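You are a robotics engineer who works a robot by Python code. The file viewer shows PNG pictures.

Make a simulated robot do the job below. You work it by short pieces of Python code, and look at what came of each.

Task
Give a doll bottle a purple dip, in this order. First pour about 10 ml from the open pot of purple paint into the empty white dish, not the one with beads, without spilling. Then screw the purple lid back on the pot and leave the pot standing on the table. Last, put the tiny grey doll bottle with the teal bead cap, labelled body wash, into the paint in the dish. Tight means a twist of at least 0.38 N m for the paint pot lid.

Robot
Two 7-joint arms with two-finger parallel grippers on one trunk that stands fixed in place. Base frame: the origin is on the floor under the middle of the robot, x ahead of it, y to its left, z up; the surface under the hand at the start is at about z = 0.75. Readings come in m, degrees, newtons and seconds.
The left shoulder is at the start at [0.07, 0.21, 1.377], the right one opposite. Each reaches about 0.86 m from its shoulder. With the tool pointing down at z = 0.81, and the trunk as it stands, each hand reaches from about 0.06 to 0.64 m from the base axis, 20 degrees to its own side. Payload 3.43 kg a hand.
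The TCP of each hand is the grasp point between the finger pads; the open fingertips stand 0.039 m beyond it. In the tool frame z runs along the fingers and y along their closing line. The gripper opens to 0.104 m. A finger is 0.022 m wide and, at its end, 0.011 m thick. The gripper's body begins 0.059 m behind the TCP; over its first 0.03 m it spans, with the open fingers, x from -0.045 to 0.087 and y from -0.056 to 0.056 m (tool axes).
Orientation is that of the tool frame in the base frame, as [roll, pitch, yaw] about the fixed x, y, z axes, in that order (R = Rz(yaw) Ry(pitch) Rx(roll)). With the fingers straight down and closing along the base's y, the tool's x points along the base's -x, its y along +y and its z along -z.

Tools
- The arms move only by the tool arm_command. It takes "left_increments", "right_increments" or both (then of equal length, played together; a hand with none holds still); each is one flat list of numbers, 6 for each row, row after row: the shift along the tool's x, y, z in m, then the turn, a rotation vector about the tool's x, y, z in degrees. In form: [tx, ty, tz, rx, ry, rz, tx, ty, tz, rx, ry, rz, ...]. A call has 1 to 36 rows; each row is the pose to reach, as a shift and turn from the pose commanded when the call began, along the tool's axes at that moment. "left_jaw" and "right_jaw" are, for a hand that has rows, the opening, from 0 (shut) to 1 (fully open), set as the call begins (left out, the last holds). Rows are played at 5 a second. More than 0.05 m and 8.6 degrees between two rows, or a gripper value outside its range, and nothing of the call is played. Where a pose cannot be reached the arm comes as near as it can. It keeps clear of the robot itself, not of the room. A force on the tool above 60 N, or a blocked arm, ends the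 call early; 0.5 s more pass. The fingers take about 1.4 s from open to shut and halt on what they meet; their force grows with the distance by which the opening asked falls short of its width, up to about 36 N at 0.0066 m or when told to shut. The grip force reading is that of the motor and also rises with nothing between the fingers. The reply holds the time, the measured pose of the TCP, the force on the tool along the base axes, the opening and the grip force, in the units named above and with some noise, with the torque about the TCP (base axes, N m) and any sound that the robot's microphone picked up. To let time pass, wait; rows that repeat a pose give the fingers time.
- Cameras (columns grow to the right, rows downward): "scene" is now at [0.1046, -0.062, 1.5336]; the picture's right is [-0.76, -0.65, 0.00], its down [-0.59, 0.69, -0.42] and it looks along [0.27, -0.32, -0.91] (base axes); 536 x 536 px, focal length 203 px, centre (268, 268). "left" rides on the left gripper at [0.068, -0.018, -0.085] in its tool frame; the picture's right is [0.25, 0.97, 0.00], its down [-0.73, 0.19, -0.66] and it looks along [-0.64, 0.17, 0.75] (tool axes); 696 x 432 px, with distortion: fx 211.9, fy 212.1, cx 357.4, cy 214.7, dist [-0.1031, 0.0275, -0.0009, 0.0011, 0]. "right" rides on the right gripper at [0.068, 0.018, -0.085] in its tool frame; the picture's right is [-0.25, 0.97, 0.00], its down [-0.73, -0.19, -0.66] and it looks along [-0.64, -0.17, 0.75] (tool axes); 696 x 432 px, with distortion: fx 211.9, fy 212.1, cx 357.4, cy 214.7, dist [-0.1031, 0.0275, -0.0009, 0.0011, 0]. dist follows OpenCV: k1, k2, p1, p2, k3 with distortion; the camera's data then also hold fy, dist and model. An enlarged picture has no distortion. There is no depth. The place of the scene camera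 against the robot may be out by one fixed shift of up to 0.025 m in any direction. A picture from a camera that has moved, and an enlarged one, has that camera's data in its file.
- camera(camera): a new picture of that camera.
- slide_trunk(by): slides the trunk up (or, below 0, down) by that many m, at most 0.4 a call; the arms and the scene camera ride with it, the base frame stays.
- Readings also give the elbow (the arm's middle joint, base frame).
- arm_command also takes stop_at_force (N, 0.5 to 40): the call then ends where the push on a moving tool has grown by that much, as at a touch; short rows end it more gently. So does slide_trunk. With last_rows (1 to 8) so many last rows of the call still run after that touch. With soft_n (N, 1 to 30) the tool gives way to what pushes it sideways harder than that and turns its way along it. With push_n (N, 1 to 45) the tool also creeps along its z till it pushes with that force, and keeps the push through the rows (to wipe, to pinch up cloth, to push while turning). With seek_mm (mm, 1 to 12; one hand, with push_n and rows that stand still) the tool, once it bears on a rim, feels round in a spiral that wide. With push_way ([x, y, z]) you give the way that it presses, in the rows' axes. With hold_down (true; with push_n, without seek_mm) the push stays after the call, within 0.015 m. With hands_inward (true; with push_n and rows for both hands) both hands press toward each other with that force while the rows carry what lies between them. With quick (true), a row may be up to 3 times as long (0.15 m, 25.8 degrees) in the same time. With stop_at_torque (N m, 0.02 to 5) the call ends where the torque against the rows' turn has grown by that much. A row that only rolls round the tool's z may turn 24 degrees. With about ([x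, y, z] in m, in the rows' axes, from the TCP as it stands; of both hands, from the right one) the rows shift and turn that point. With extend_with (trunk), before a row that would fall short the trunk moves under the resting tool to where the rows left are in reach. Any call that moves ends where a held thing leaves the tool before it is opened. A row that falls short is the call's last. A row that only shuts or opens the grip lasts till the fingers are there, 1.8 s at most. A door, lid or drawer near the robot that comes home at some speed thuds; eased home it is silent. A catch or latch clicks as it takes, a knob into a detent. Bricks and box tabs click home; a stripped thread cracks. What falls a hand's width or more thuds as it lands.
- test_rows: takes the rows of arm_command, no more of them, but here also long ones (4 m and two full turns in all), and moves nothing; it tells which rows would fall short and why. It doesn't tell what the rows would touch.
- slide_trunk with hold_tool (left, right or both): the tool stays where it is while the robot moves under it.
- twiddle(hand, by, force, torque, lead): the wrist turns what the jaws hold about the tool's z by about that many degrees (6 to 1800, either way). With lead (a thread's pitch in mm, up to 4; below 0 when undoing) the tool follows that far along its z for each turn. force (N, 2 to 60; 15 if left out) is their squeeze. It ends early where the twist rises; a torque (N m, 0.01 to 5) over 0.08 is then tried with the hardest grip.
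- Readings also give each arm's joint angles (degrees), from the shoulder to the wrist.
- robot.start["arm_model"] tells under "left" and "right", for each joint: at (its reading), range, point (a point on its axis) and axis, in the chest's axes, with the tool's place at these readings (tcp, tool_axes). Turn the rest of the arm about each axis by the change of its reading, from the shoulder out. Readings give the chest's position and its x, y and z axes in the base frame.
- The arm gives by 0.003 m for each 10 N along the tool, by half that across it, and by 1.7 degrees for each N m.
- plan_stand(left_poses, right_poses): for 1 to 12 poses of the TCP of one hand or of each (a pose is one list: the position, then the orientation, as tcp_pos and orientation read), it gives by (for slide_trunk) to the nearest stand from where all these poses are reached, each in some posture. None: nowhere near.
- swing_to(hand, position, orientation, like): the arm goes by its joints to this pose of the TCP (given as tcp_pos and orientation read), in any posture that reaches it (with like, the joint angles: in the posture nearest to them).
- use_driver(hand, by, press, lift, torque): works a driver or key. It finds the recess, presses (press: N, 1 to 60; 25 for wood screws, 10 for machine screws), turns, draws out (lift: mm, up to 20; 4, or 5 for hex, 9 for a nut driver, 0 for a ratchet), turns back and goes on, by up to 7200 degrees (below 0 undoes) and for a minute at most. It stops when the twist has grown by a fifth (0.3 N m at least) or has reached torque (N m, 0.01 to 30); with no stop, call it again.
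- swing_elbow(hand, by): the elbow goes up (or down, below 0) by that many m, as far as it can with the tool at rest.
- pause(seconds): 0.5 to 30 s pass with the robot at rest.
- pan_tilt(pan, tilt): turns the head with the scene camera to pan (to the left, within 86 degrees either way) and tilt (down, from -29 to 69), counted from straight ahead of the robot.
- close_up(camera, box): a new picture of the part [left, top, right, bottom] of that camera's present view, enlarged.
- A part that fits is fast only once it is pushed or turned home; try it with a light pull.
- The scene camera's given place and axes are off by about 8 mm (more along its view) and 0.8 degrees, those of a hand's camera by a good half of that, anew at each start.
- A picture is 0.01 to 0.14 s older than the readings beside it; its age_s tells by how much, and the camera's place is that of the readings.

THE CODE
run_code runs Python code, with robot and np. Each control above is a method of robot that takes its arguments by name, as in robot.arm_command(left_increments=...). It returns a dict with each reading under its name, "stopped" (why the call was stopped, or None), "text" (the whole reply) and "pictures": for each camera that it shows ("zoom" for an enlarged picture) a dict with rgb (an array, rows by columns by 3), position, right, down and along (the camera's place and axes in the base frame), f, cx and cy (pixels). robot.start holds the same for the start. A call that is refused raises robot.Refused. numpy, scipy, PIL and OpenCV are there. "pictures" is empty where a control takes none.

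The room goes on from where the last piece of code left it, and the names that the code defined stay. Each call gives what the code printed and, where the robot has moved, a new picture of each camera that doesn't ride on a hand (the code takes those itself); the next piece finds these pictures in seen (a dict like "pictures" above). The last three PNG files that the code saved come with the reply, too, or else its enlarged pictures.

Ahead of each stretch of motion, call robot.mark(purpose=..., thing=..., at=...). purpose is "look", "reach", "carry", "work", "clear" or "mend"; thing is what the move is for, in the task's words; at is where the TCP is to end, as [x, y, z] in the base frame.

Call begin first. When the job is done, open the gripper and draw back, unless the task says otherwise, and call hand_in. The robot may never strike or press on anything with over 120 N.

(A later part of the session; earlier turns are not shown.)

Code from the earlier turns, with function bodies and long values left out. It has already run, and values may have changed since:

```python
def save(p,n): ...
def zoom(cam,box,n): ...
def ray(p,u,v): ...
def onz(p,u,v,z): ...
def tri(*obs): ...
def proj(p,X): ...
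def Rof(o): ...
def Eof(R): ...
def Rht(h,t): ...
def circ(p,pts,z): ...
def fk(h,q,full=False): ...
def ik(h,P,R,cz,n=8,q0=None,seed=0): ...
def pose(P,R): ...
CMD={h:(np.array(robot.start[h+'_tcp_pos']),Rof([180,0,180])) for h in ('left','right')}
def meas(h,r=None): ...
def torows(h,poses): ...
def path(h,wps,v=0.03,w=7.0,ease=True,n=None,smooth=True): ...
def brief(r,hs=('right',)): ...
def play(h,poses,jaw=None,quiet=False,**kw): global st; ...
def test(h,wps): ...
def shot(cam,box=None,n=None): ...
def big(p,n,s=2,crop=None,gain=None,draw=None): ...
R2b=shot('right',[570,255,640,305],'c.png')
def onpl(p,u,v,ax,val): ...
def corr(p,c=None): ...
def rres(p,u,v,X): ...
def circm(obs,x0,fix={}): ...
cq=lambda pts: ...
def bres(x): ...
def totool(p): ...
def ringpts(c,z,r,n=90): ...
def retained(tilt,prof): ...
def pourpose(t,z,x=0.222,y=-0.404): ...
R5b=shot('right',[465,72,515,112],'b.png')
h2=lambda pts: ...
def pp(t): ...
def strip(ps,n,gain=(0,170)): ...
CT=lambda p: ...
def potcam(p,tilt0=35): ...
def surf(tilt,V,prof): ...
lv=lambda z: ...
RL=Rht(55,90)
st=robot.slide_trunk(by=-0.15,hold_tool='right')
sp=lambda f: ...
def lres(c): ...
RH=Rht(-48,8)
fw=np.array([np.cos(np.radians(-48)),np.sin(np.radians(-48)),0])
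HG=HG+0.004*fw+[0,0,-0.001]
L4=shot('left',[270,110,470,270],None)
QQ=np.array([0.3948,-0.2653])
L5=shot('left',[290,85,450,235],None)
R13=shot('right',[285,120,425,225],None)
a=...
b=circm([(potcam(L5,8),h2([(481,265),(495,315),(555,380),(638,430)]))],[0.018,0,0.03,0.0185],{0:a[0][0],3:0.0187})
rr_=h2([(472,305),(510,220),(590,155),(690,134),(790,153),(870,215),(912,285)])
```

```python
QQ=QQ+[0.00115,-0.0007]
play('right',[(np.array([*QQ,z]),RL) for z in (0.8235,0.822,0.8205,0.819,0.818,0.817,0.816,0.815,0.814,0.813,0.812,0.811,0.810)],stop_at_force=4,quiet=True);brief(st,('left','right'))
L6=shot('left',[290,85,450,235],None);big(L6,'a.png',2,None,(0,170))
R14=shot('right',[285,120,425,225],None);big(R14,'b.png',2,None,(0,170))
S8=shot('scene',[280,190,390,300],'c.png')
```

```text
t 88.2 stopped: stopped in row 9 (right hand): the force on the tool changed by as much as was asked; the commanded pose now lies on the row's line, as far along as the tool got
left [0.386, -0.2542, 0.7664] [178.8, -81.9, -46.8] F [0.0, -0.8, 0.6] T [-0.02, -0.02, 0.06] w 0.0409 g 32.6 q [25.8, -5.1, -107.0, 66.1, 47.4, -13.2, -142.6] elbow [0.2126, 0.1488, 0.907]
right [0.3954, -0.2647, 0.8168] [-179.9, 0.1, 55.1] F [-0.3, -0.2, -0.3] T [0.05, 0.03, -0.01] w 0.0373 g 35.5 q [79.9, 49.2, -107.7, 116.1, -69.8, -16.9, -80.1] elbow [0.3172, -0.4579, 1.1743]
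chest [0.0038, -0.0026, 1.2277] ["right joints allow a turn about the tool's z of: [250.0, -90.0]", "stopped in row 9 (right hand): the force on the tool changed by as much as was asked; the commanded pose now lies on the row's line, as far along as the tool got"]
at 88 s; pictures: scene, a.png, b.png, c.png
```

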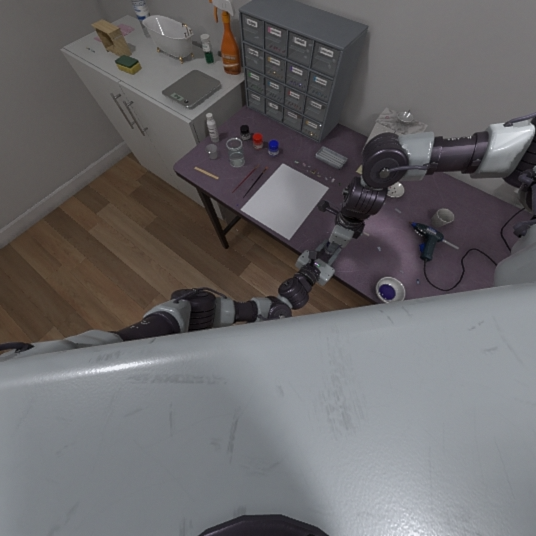

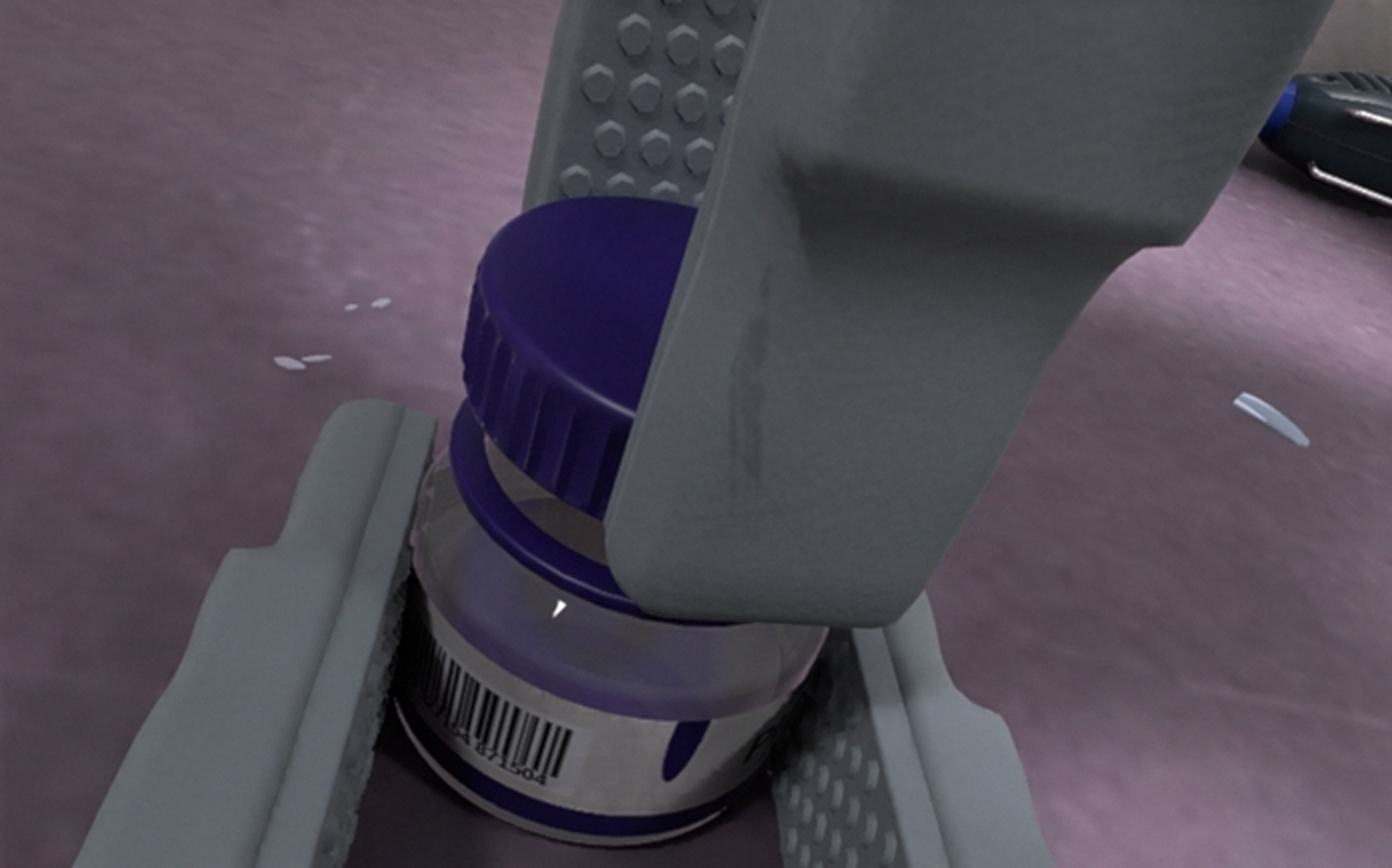

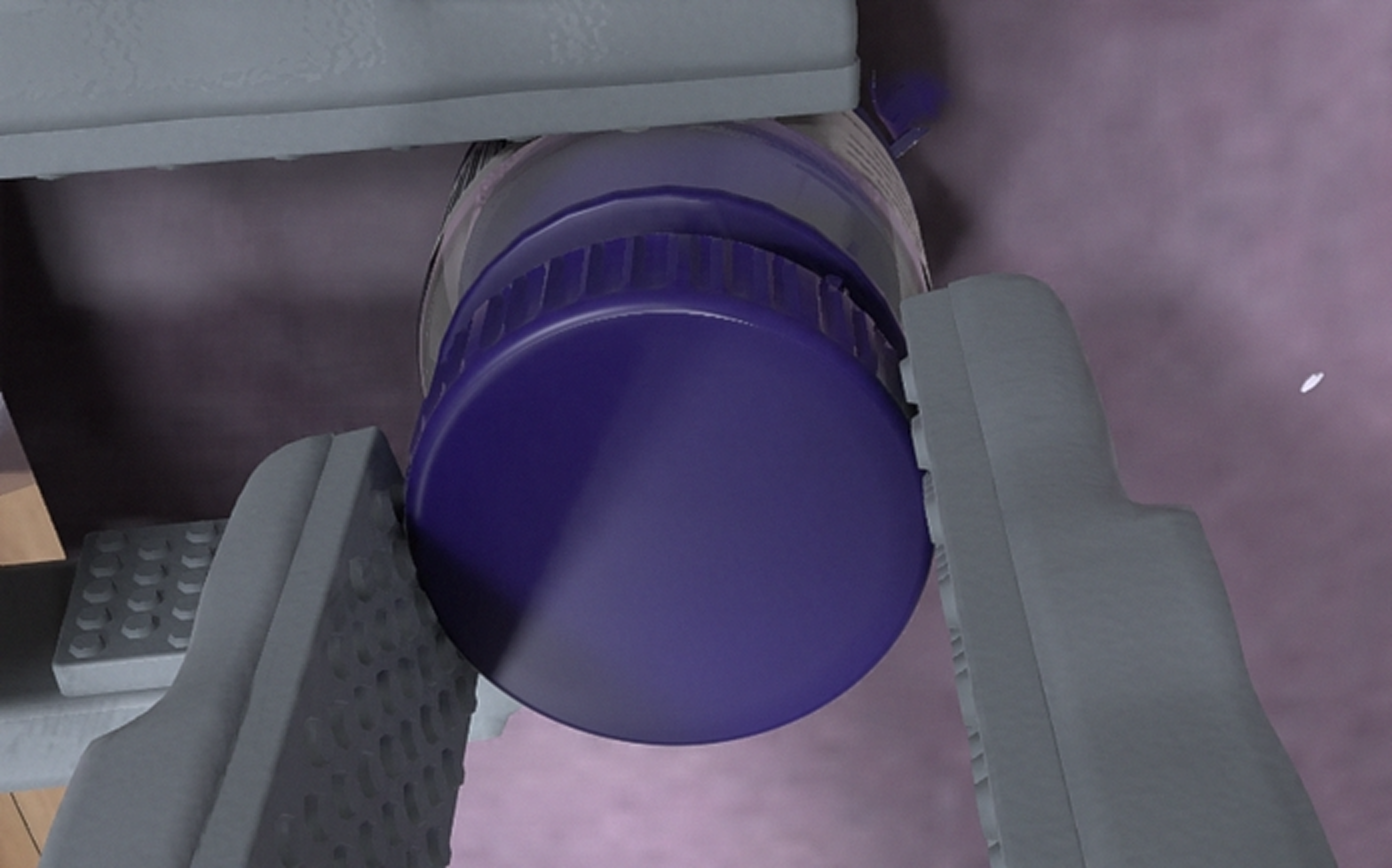

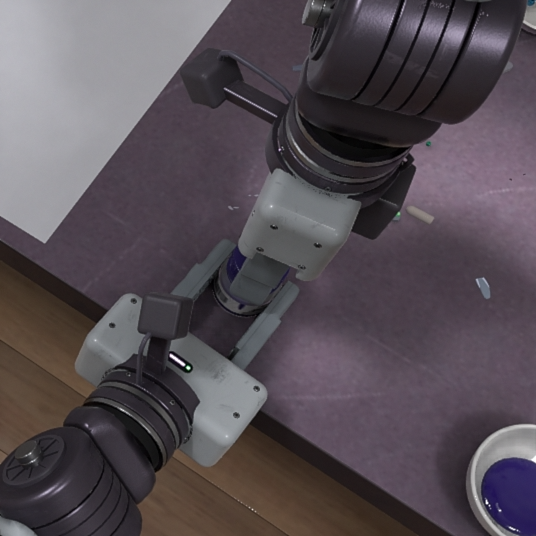

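```python
robot.mark(purpose='work',thing='screw the purple lid on the pot',at=[float(QQ[0]),float(QQ[1]),0.811])
def turn(angles,**kw):
    global st
    rows=[]
    for a in angles: rows+=[0,0,0,0,0,float(a)]
    st=robot.arm_command(right_increments=rows,**kw);CMD['right']=meas('right');brief(st,('left','right'))
turn([0,3,8]+list(range(15,106,10))+[110],push_n=5,stop_at_torque=0.3)
L7=shot('left',[290,85,450,235],None);big(L7,'a.png',2,None,(0,170))
R15=shot('right',[285,120,425,225],'b.png')
```

```text
t 91.4 stopped: None
left [0.3866, -0.2535, 0.7653] [179.5, -81.7, -47.6] F [1.8, -1.9, -0.5] T [0.07, 0.04, -0.04] w 0.0409 g 33.1 q [26.0, -5.1, -107.0, 66.1, 47.2, -13.4, -142.6] elbow [0.2144, 0.1437, 0.9088]
right [0.3957, -0.2649, 0.8161] [-179.9, 0.1, -55.0] F [-1.6, 2.5, 5.0] T [0.0, 0.0, 0.06] w 0.0373 g 35.2 q [73.1, 50.3, -97.7, 115.4, -75.4, -18.6, 28.4] elbow [0.3086, -0.4626, 1.15]
chest [0.0022, -0.0033, 1.2279] ["right joints allow a turn about the tool's z of: [140.0, -200.0]"]
at 91 s; pictures: scene, a.png, b.png
```

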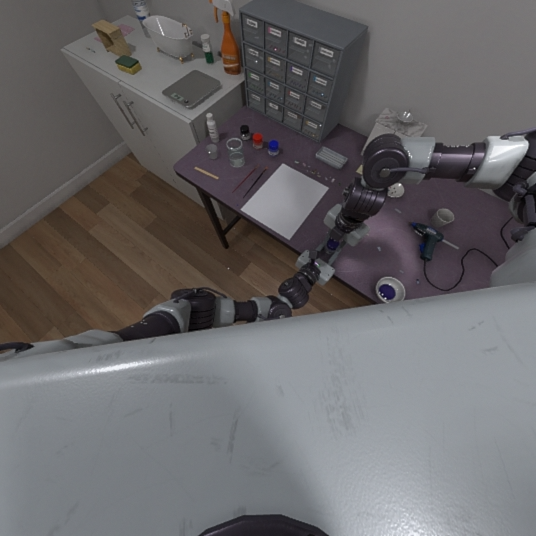

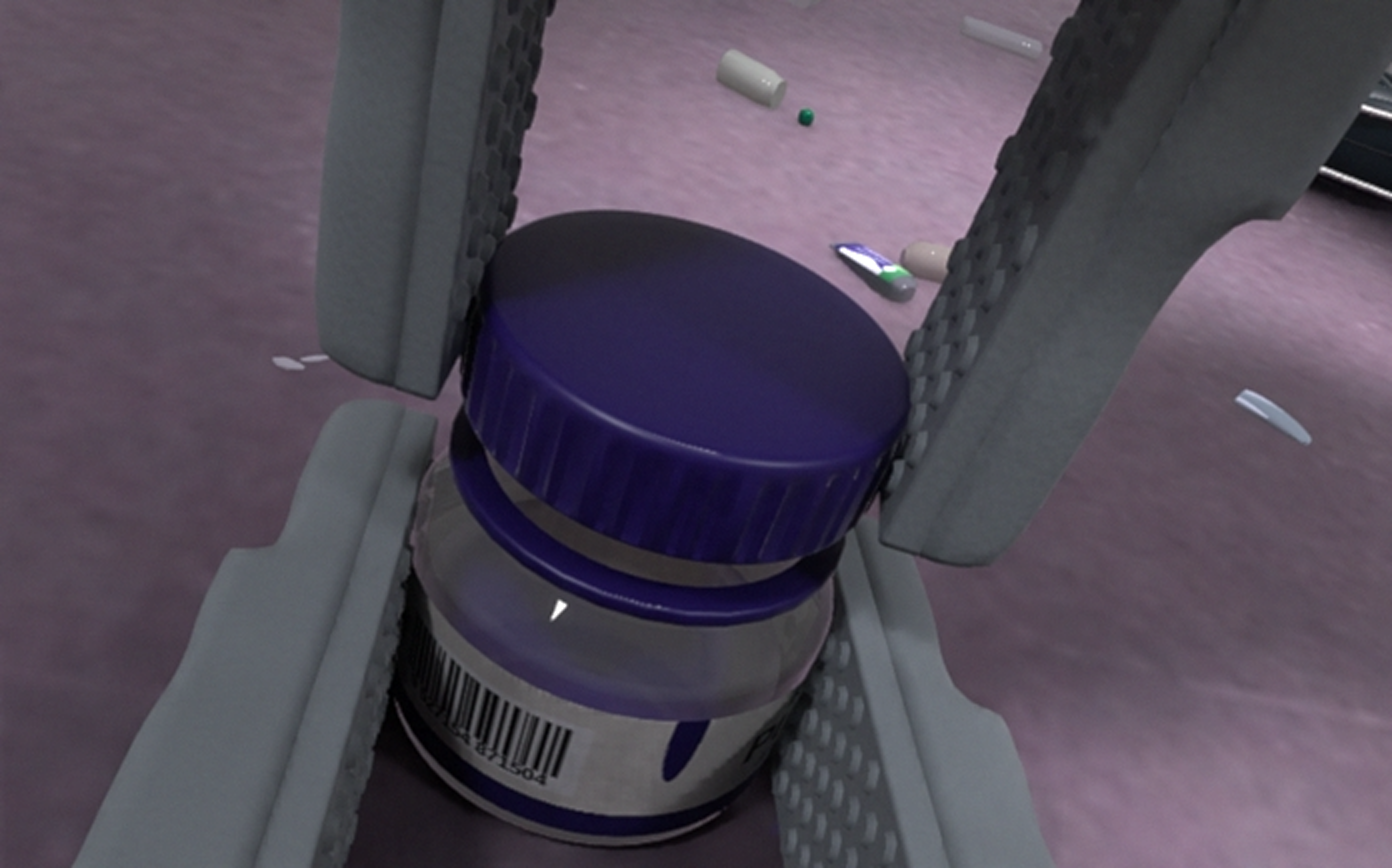

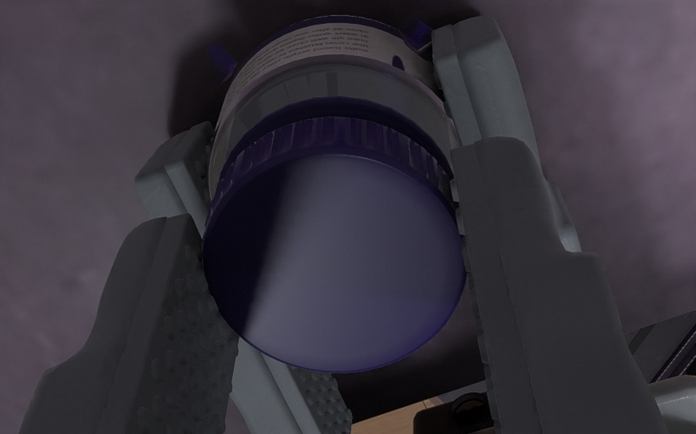

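```python
turn([4,12]+list(range(24,121,12))+[126,129],push_n=5,stop_at_torque=0.3)
L8=shot('left',[290,85,450,235],None);big(L8,'a.png',2,None,(0,170))
```

```text
t 94.4 stopped: None
left [0.3864, -0.2535, 0.7653] [179.8, -81.9, -47.7] F [0.2, -1.5, 0.4] T [0.08, -0.01, -0.06] w 0.0409 g 33.5 q [25.9, -5.1, -107.0, 66.0, 47.3, -13.3, -142.6] elbow [0.2159, 0.1501, 0.9072]
right [0.3953, -0.2662, 0.8149] [-179.8, 0.0, 176.1] F [0.2, 0.5, 5.5] T [-0.03, 0.04, 0.01] w 0.0373 g 35.0 q [66.1, 50.2, -87.2, 114.5, -81.9, -20.5, 156.4] elbow [0.3034, -0.4602, 1.129]
chest [0.0022, -0.0035, 1.228] ["right joints allow a turn about the tool's z of: [10.0, -330.0]"]
at 95 s; pictures: scene, a.png
```

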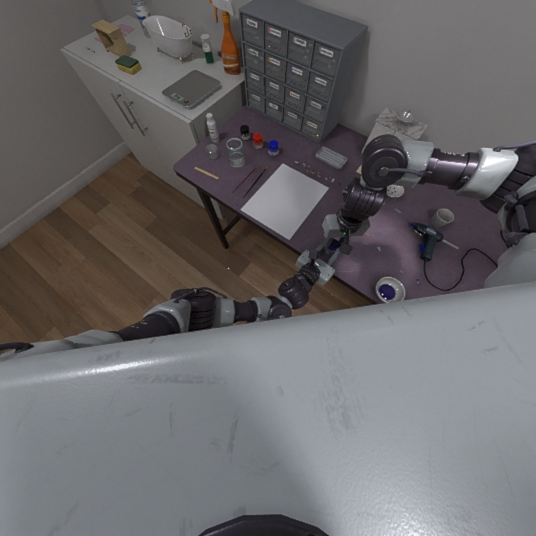

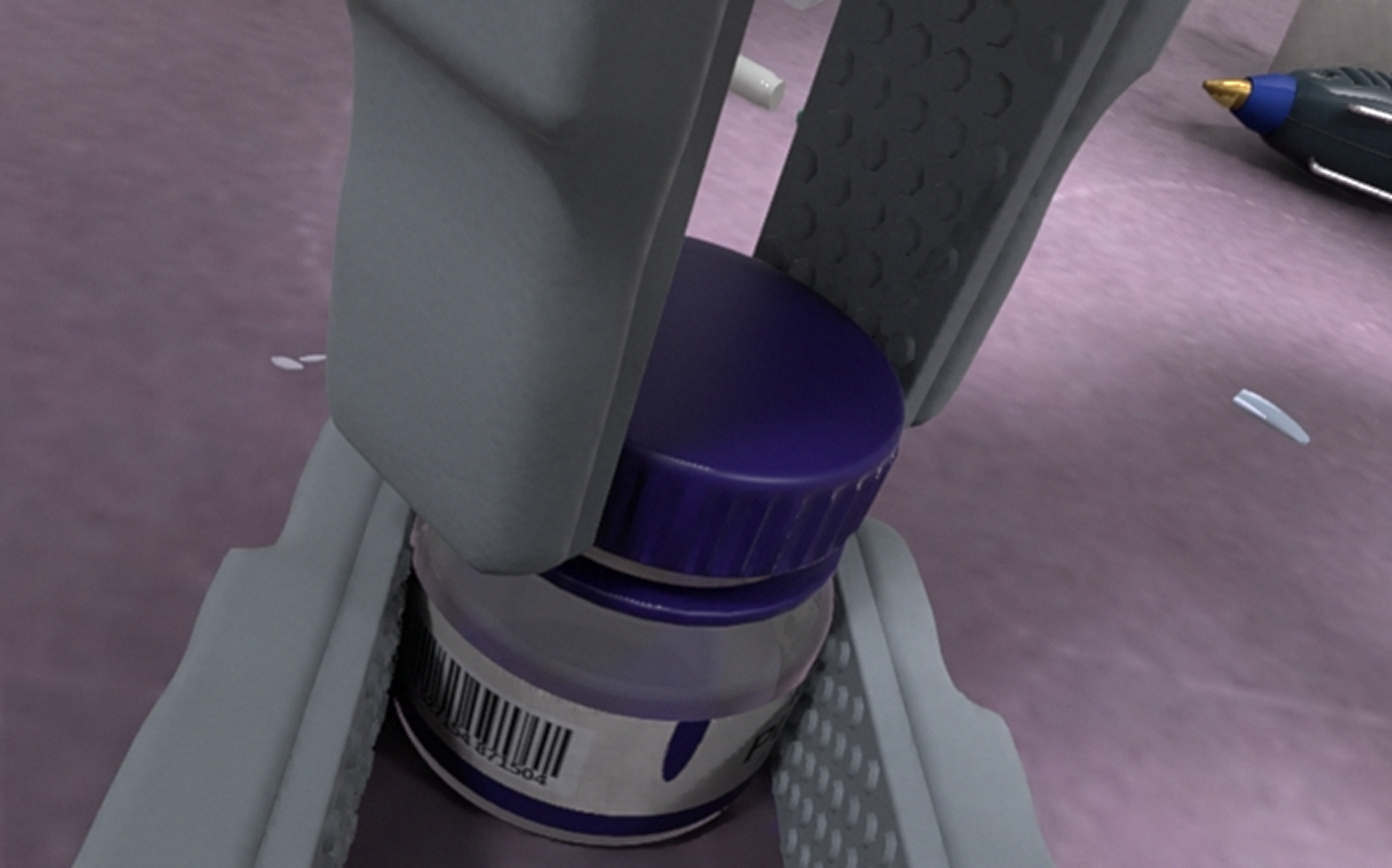

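```python
def regrip(back,lift=0.0015):
    global st
    n=int(np.ceil((back-10)/22));ang=[0,0,-8]+list(np.linspace(-8,-back+6,n+1)[1:])+[-back]
    rows=[]
    for a in ang: rows+=[0,0,-lift,0,0,float(a)]
    st=robot.arm_command(right_increments=rows,right_jaw=0.45);brief(st)
    assert not st['stopped']
    st=robot.arm_command(right_increments=[0.]*6,right_jaw=0.25);brief(st)
regrip(255)
turn([4,12]+list(range(24,245,13))+[251,255],push_n=5,stop_at_torque=0.25)
L9=shot('left',[290,85,450,235],None);big(L9,'a.png',2,None,(0,170))
```

```text
t 98.3 stopped: None
right [0.3969, -0.2668, 0.8139] [-179.9, 0.0, 71.3] F [-0.1, -0.7, -0.4] T [0.02, 0.0, 0.0] w 0.0469 g 0.2 q [85.9, 47.5, -118.1, 116.0, -62.5, -15.8, -96.0] elbow [0.3265, -0.4549, 1.196]
chest [0.0036, -0.0031, 1.2278] ["right joints allow a turn about the tool's z of: [270.0, -80.0]"]
t 99.1 stopped: None
right [0.3964, -0.2666, 0.8152] [-179.8, -0.1, 71.2] F [0.7, 0.9, -0.3] T [-0.04, -0.01, -0.01] w 0.037 g 35.5 q [85.8, 47.6, -118.0, 116.2, -62.5, -15.8, -95.8] elbow [0.329, -0.454, 1.1941]
chest [0.0036, -0.0031, 1.2278] ["right joints allow a turn about the tool's z of: [270.0, -80.0]"]
t 100.4 stopped: stopped in row 4 (right hand): the torque grew by the amount asked; the commanded pose is now the measured one
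left [0.3865, -0.2534, 0.7656] [179.3, -81.7, -46.9] F [1.1, -0.2, -0.2] T [0.06, -0.03, 0.45] w 0.0409 g 33.2 q [25.7, -5.1, -106.9, 65.9, 47.6, -13.4, -142.8] elbow [0.2167, 0.1496, 0.9077]
right [0.3953, -0.2659, 0.8143] [-179.8, -0.1, 56.0] F [-0.2, -0.3, 0.9] T [0.01, -0.01, -0.45] w 0.037 g 35.6 q [84.3, 48.0, -115.6, 115.9, -64.0, -16.0, -81.0] elbow [0.323, -0.4539, 1.1878]
chest [0.0036, -0.0032, 1.2277] ["right joints allow a turn about the tool's z of: [250.0, -90.0]", 'stopped in row 4 (right hand): the torque grew by the amount asked; the commanded pose is now the measured one']
at 101 s; pictures: scene, a.png
```

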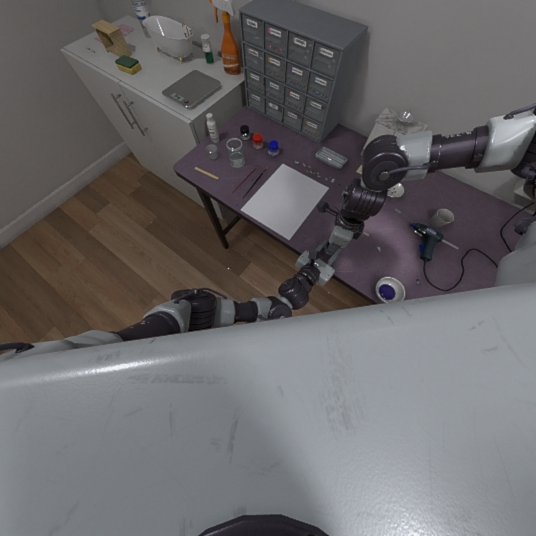

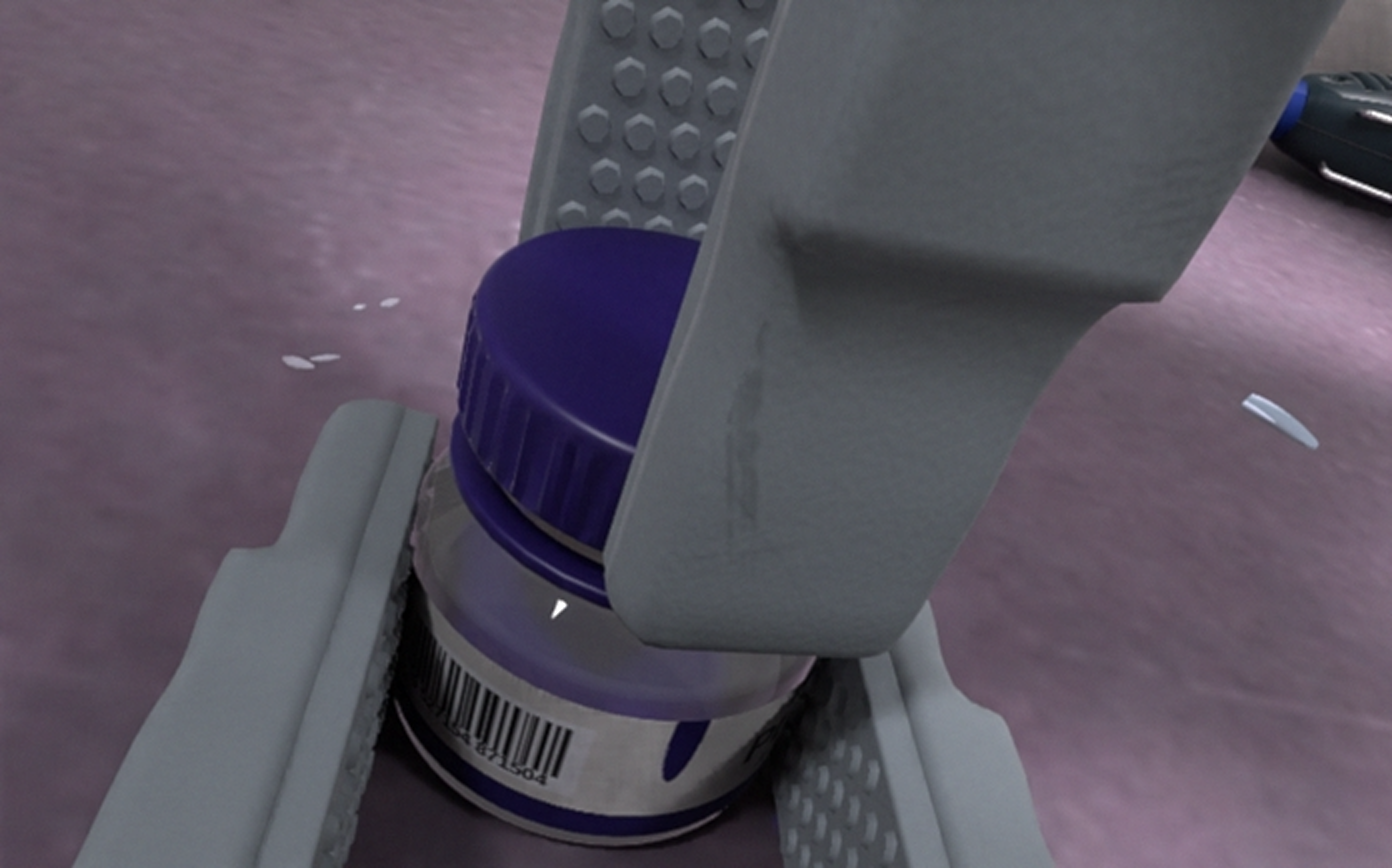

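```python
print(st['text'])
Lf=shot('left',None,'l.png')
Sb=shot('scene',[236,118,288,162],None);big(Sb,'b.png',2,None,(0,200))
pc=potcam(L9,8);C0=(0.0172,-0.0003)
print('top',circm([(pc,h2([(700,240),(610,227),(520,245),(478,295),(500,360),(560,420),(632,455)]))],[*C0,0.03,0.0185],{0:C0[0],1:C0[1]}))
print('bot',circm([(pc,h2([(458,410),(475,455),(530,515),(603,555)]))],[*C0,0.02,0.0187],{0:C0[0],1:C0[1],3:0.0187}))
print('top6',circm([(potcam(L6,8),h2([(695,208),(610,196),(520,215),(478,270),(505,330),(565,385),(632,420)]))],[*C0,0.03,0.0185],{0:C0[0],1:C0[1]}))
big(potcam(L4,8),'a.png',3,(200,40,460,260),(60,130),[(ringpts(C0,0.0139+dz,0.0158),c) for dz,c in((0.001,(0,255,0)),(0.010,(255,255,0)),(0.013,(255,0,0)))])
```

```text
clock: 100.4
left_tcp_pos: [0.3865, -0.2534, 0.7656]
left_orientation: [179.3, -81.7, -46.9]
left_contact_force: [1.1, -0.2, -0.2]
left_ft_torque: [0.06, -0.03, 0.45]
left_gripper_width: 0.0409
left_grip_force: 33.2
left_joint angles: [25.7, -5.1, -106.9, 65.9, 47.6, -13.4, -142.8]
left_elbow: [0.2167, 0.1496, 0.9077]
right_tcp_pos: [0.3953, -0.2659, 0.8143]
right_orientation: [-179.8, -0.1, 56.0]
right_contact_force: [-0.2, -0.3, 0.9]
right_ft_torque: [0.01, -0.01, -0.45]
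right_gripper_width: 0.037
right_grip_force: 35.6
right_joint angles: [84.3, 48.0, -115.6, 115.9, -64.0, -16.0, -81.0]
right_elbow: [0.323, -0.4539, 1.1878]
right joints allow a turn about the tool's z of: [250.0, -90.0]
trunk travel left (down, up): [-0.724, 0.216]
chest position: [0.0036, -0.0032, 1.2277]
chest axes: [[1.0, 0.0, -0.0031], [0.0, 1.0, 0.0019], [0.0031, -0.0019, 1.0]]
head pan, tilt: [-8.0, 68.8]
stopped in row 4 (right hand): the torque grew by the amount asked; the commanded pose is now the measured one
top (array([ 0.0172, -0.0003,  0.0274,  0.019 ]), 0.00049)
bot (array([ 0.0172, -0.0003,  0.0174,  0.0187]), 0.00014)
top6 (array([ 0.0172, -0.0003,  0.0302,  0.0191]), 0.00046)
at 101 s; pictures: l.png, b.png, a.png
```

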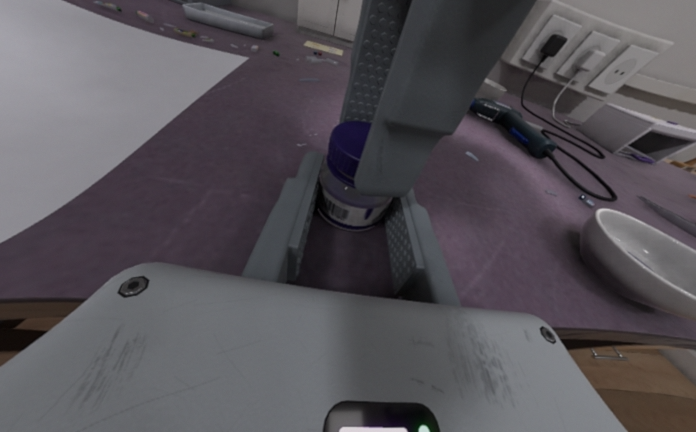

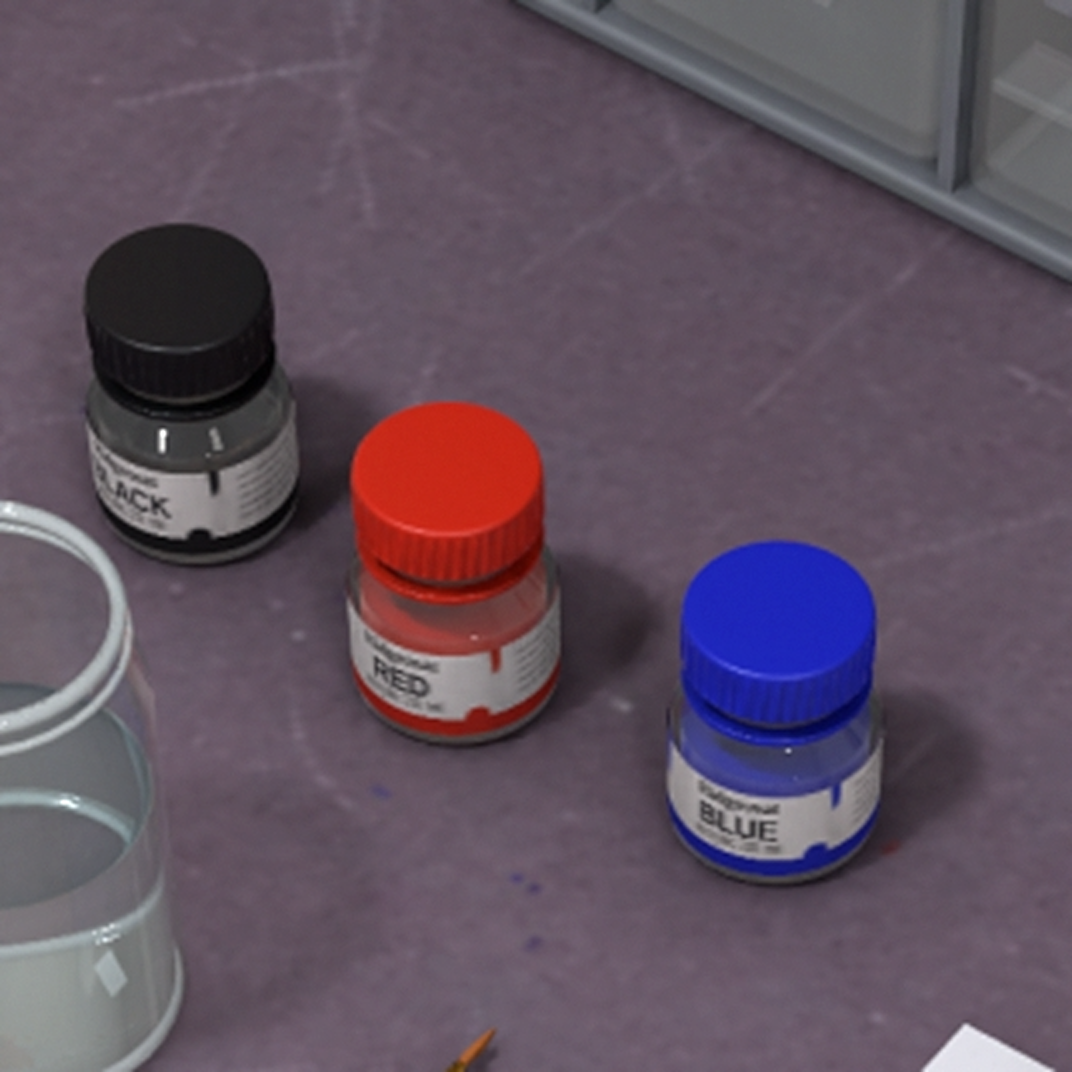

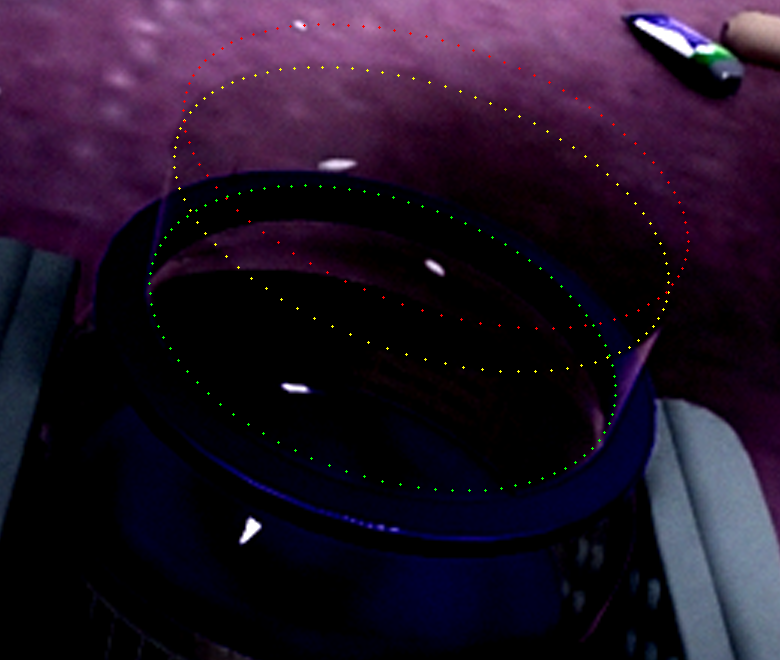

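```python
turn([1,2,3,4,4,4],push_n=3)
```

```text
t 102.7 stopped: None
left [0.3864, -0.2536, 0.7655] [179.2, -81.8, -48.2] F [-0.1, 2.0, 0.0] T [0.03, -0.02, -0.27] w 0.0409 g 33.4 q [26.4, -4.6, -107.1, 66.4, 46.4, -12.9, -142.1] elbow [0.2186, 0.1499, 0.9096]
right [0.3949, -0.2663, 0.8142] [-179.6, -0.1, 53.6] F [0.7, -0.8, 3.9] T [-0.03, -0.03, 0.28] w 0.037 g 35.7 q [84.1, 48.2, -115.3, 115.8, -64.1, -16.0, -78.9] elbow [0.3256, -0.4574, 1.186]
chest [0.0034, -0.0028, 1.2278] ["right joints allow a turn about the tool's z of: [250.0, -90.0]"]
at 103 s; pictures: scene
```

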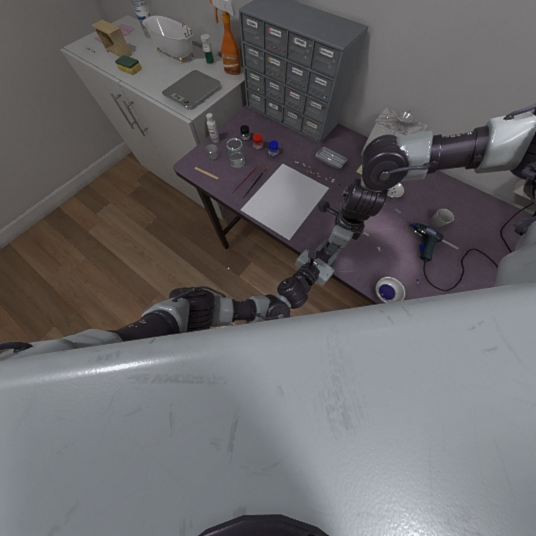

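```python
turn([0.6,1.2,1.7,1.7,1.7],push_n=3)
L10=shot('left',[290,85,450,235],None);strip([L9,L10],'a.png')
```

```text
t 104.1 stopped: None
left [0.3863, -0.2536, 0.7655] [179.3, -81.7, -48.5] F [-0.8, 1.9, 0.0] T [0.0, 0.0, -0.44] w 0.0409 g 32.8 q [26.5, -4.5, -107.2, 66.5, 46.2, -12.7, -141.9] elbow [0.2196, 0.1529, 0.9119]
right [0.3959, -0.2655, 0.8132] [-179.7, -0.1, 52.1] F [0.3, -1.2, 2.5] T [-0.02, -0.04, 0.47] w 0.037 g 35.7 q [84.0, 48.2, -115.1, 115.9, -64.3, -16.1, -77.3] elbow [0.3236, -0.4571, 1.188]
chest [0.0034, -0.0029, 1.2278] ["right joints allow a turn about the tool's z of: [250.0, -100.0]"]
at 104 s; pictures: scene, a.png
```

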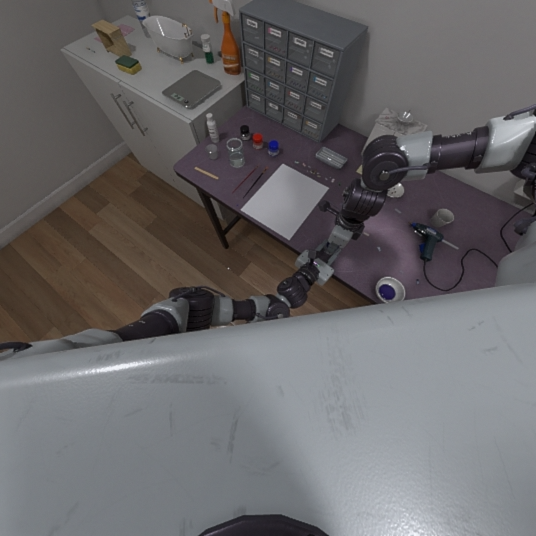

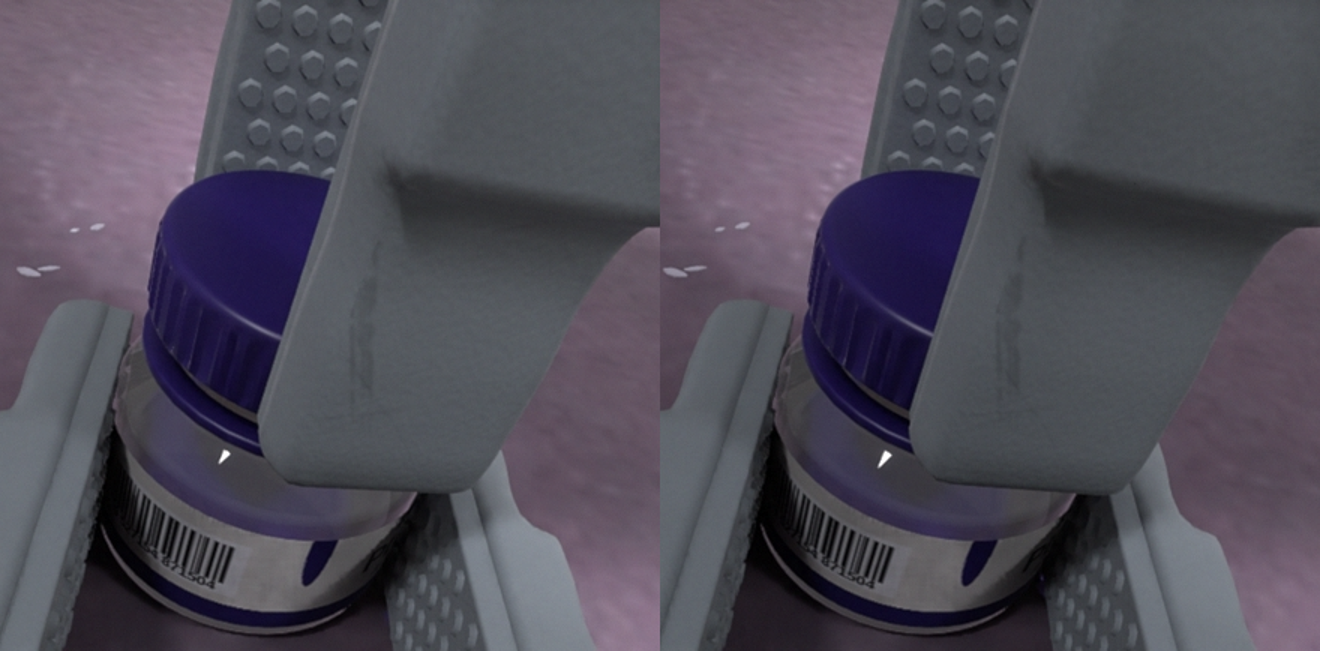

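```python
turn([0.6,1.2,1.7,1.7,1.7],push_n=3)
```

```text
t 105.3 stopped: None
left [0.3862, -0.2536, 0.7655] [179.2, -81.8, -48.5] F [0.0, 0.7, 0.6] T [0.02, -0.01, -0.52] w 0.0409 g 33.2 q [26.6, -4.4, -107.2, 66.5, 46.1, -12.7, -141.9] elbow [0.2196, 0.1529, 0.9119]
right [0.3958, -0.2655, 0.8132] [-179.7, -0.2, 50.6] F [1.0, -0.6, 2.2] T [-0.02, -0.02, 0.51] w 0.037 g 35.3 q [83.9, 48.2, -115.0, 115.9, -64.4, -16.1, -75.7] elbow [0.3234, -0.459, 1.1901]
chest [0.0034, -0.0029, 1.2278] ["right joints allow a turn about the tool's z of: [250.0, -100.0]"]
at 105 s; pictures: scene
```

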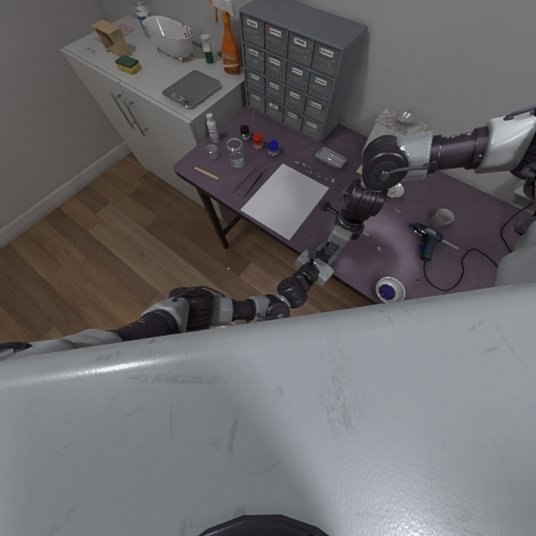

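```python
pb=corr(R5b)
for nm,uv in (('cap',(370,124)),('shoulderL',(295,215)),('shoulderR',(406,205)),('botL',(273,345)),('botR',(385,345)),('captop',(378,88))): print(nm,onz(pb,*uv,0.754))
print(tri((pb,370,124),(corr(R2b),352,147)),tri((pb,333,255),(corr(R2b),362,257)))
a=onz(pb,370,124,0.754);b=onz(pb,329,346,0.754);hb=np.degrees(np.arctan2(*(a-b)[[1,0]]));print(hb)
BT=onz(pb,342,270,0.754)
RB=Rht(hb,90)
Pn=CMD['right'][0];Rn=CMD['right'][1]
test('right',[(Pn+[0,0,0.04],Rn),([BT[0],BT[1],0.85],RB),([BT[0],BT[1],0.775],RB),([BT[0],BT[1],0.82],RB),([0.225,-0.403,0.82],RB),([0.225,-0.403,0.785],RB)])
```

```text
cap [ 0.2497 -0.5168  0.754 ]
shoulderL [ 0.2448 -0.511   0.754 ]
shoulderR [ 0.2433 -0.5189  0.754 ]
botL [ 0.2359 -0.5087  0.754 ]
botR [ 0.2338 -0.5168  0.754 ]
captop [ 0.252  -0.5175  0.754 ]
(array([ 0.2499, -0.5177,  0.7513]), [0.0005348958506776699, 0.0005348958506777028]) (array([ 0.2413, -0.514 ,  0.7522]), [0.0003960000992720189, 0.0003960000992719534])
-15.14082749482489
every row is in reach
at 105 s; pictures: scene
```

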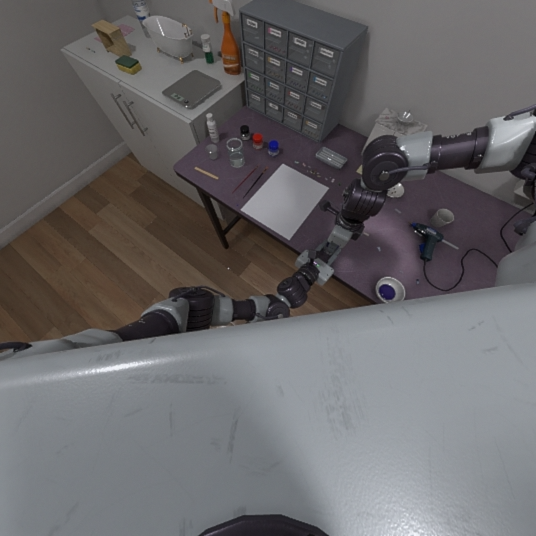

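```python
robot.mark(purpose='clear',thing='closed pot of purple paint',at=[0.396,-0.266,0.855])
st=robot.arm_command(right_increments=[0.]*6,right_jaw=0.47);brief(st,('left','right'))
CMD['right']=(np.array([0.3958,-0.266,0.8135]),Rht(50,90))
pr=path('right',[([0.3958,-0.266,0.835],Rht(50,90)),([0.39,-0.275,0.853],Rht(48,90))],n=7)
pl=[CMD['left']]*2+path('left',[(HG-0.03*RH[:,2]+[0,0,0.002],RH),(HG-0.085*RH[:,2]+[0.005,0.005,0.02],RH)],n=5)
st=robot.arm_command(right_increments=torows('right',pr),left_increments=torows('left',pl),left_jaw=0.56);brief(st,('left','right'))
assert not st['stopped']
CMD['right']=pr[-1];CMD['left']=pl[-1]
BT=np.array([0.241,-0.515])
robot.mark(purpose='reach',thing='grey doll bottle labelled body wash',at=[0.241,-0.515,0.776])
play('right',path('right',[([0.28,-0.455,0.85],Rht(0,90)),([0.246,-0.508,0.83],RB),([*BT,0.80],RB)],v=0.025,w=7),jaw=0.2)
R16=shot('right',None,'r.png')
R16b=shot('right',[295,125,415,215],None);big(R16b,'a.png',2,None,(0,170))
L11=shot('left',[310,95,420,185],'b.png')
```

```text
t 106.0 stopped: None
left [0.3867, -0.2538, 0.7656] [179.3, -81.7, -47.6] F [0.1, -0.5, -0.1] T [0.01, -0.04, -0.01] w 0.0409 g 32.7 q [26.1, -4.8, -107.0, 66.2, 46.8, -13.1, -142.3] elbow [0.2179, 0.1523, 0.9105]
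right [0.3961, -0.2663, 0.8135] [-179.5, -0.1, 49.7] F [-0.3, 1.3, -0.1] T [0.03, 0.01, -0.02] w 0.0492 g 0.0 q [83.7, 48.1, -114.9, 115.6, -64.3, -16.1, -75.0] elbow [0.3274, -0.4567, 1.188]
chest [0.0035, -0.0031, 1.2278] ["right joints allow a turn about the tool's z of: [250.0, -100.0]"]
t 108.0 stopped: None
left [0.3353, -0.1854, 0.7983] [179.1, -81.6, -47.6] F [-0.8, -0.5, 0.0] T [0.0, 0.0, 0.01] w 0.0582 g 0.1 q [25.1, 7.5, -111.5, 90.5, 55.8, -18.2, -155.5] elbow [0.2121, 0.2263, 0.9005]
right [0.3899, -0.2752, 0.8511] [-179.9, 0.0, 47.6] F [-1.0, 0.2, 0.2] T [0.0, 0.01, 0.0] w 0.0492 g 0.2 q [88.6, 51.4, -113.4, 121.2, -69.1, -13.1, -70.0] elbow [0.3145, -0.4689, 1.2117]
chest [0.0033, -0.0026, 1.2278] ["left joints allow a turn about the tool's z of: [30.0, -350.0]", "right joints allow a turn about the tool's z of: [240.0, -100.0]"]
t 112.3 stopped: None
right [0.2395, -0.5133, 0.799] [-179.9, 0.2, -15.3] F [-0.1, -0.2, 0.4] T [-0.01, 0.04, -0.01] w 0.0211 g 0.0 q [78.5, 94.0, -117.9, 111.1, -52.4, -12.4, -61.9] elbow [0.0684, -0.5659, 1.2163]
chest [0.0027, -0.0025, 1.229] ["right joints allow a turn about the tool's z of: [230.0, -110.0]"]
at 112 s; pictures: scene, r.png, a.png, b.png
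```

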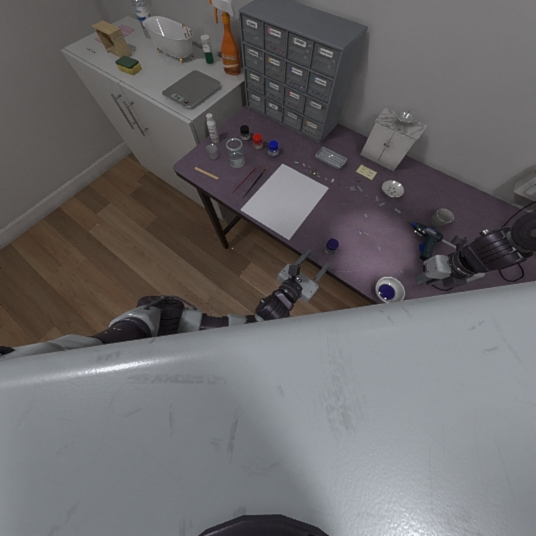

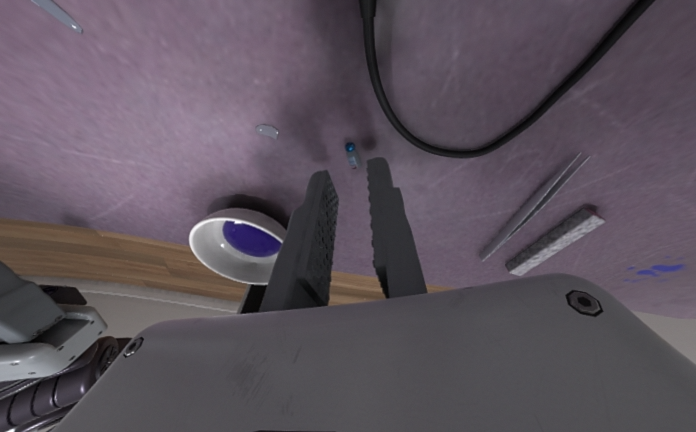

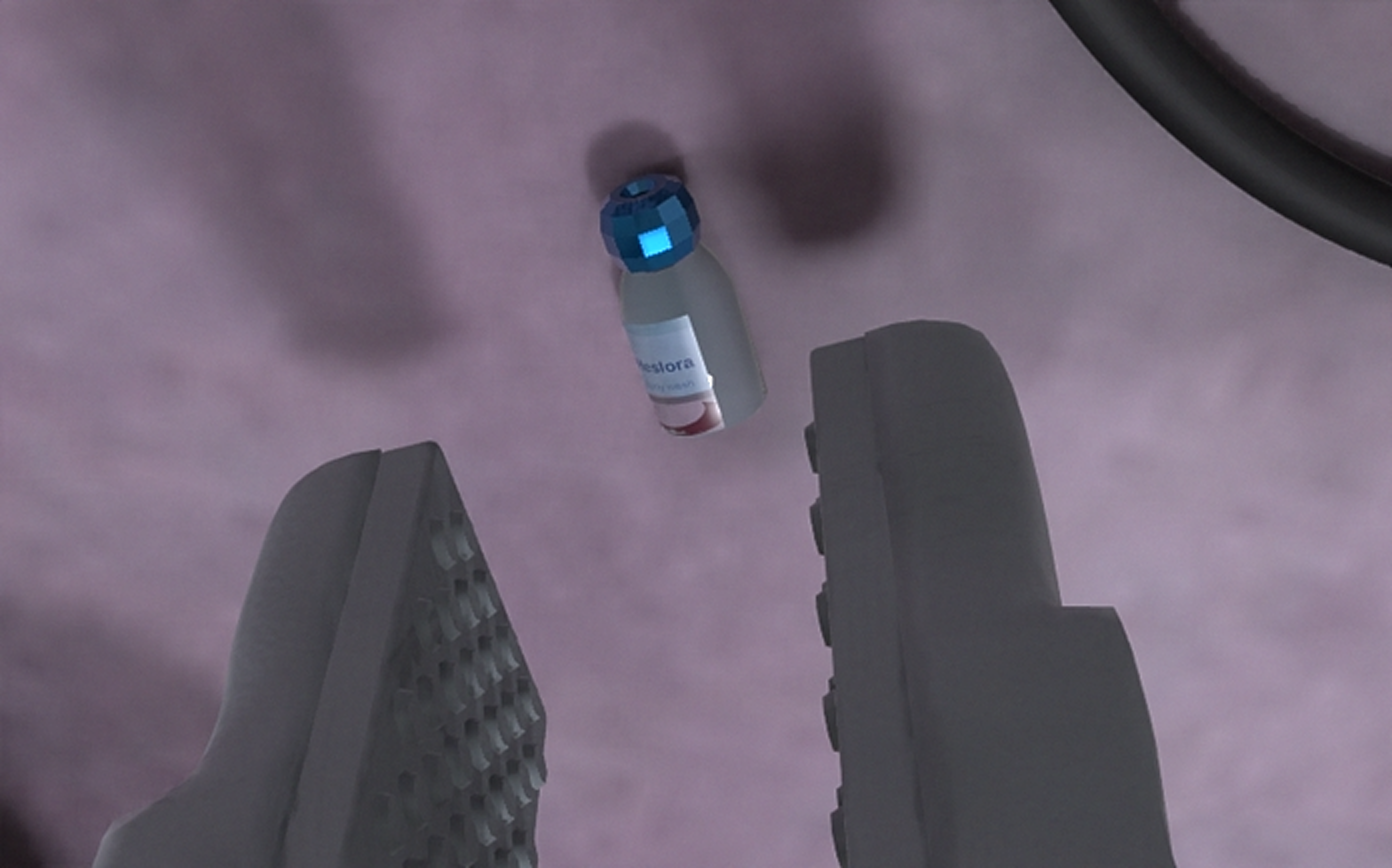

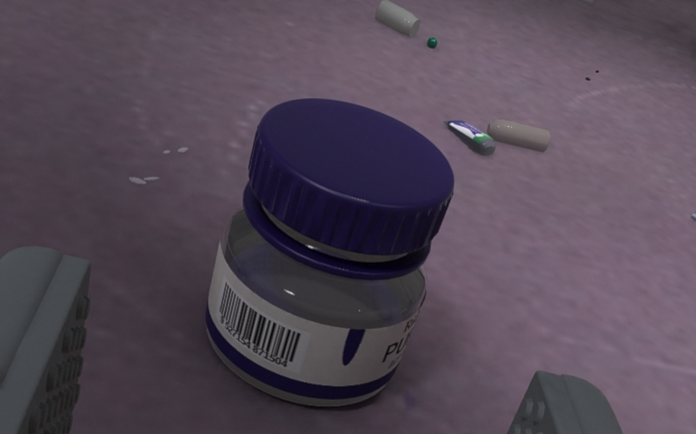

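```python
t=CT(R16b);print('tips',onpl(t,437/2,441/2,0,0.0102),onpl(t,811/2,349/2,0,0.0102),onpl(t,546/2,712/2,0,-0.0102))
pc=corr(R16b)
print(tri((pc,650/2,222/2),(corr(R5b),370,124),(corr(R2b),352,147)))
for z in (0.752,0.754): print([onz(pc,u/2,v/2,z) for u,v in ((650,222),(680,298),(710,392))])
print(tri((pc,672/2,364/2),(corr(R5b),338,254)))
R16d=shot('right',[180,195,300,295],'a.png')
```

```text
tips [ 0.0102 -0.0113  0.0243] [0.0102 0.0113 0.0246] [-0.0102 -0.0111  0.0241]
(array([ 0.2495, -0.5164,  0.7534]), [0.0007317342272007875, 0.000643678449746371, 0.0009122781424765995])
[array([ 0.2482, -0.5161,  0.752 ]), array([ 0.2425, -0.5151,  0.752 ]), array([ 0.2353, -0.5133,  0.752 ])]
[array([ 0.2489, -0.5166,  0.754 ]), array([ 0.2433, -0.5156,  0.754 ]), array([ 0.2362, -0.5138,  0.754 ])]
(array([ 0.2406, -0.513 ,  0.7561]), [0.00031566050462333, 0.0003156605046233387])
at 112 s; pictures: a.png
```

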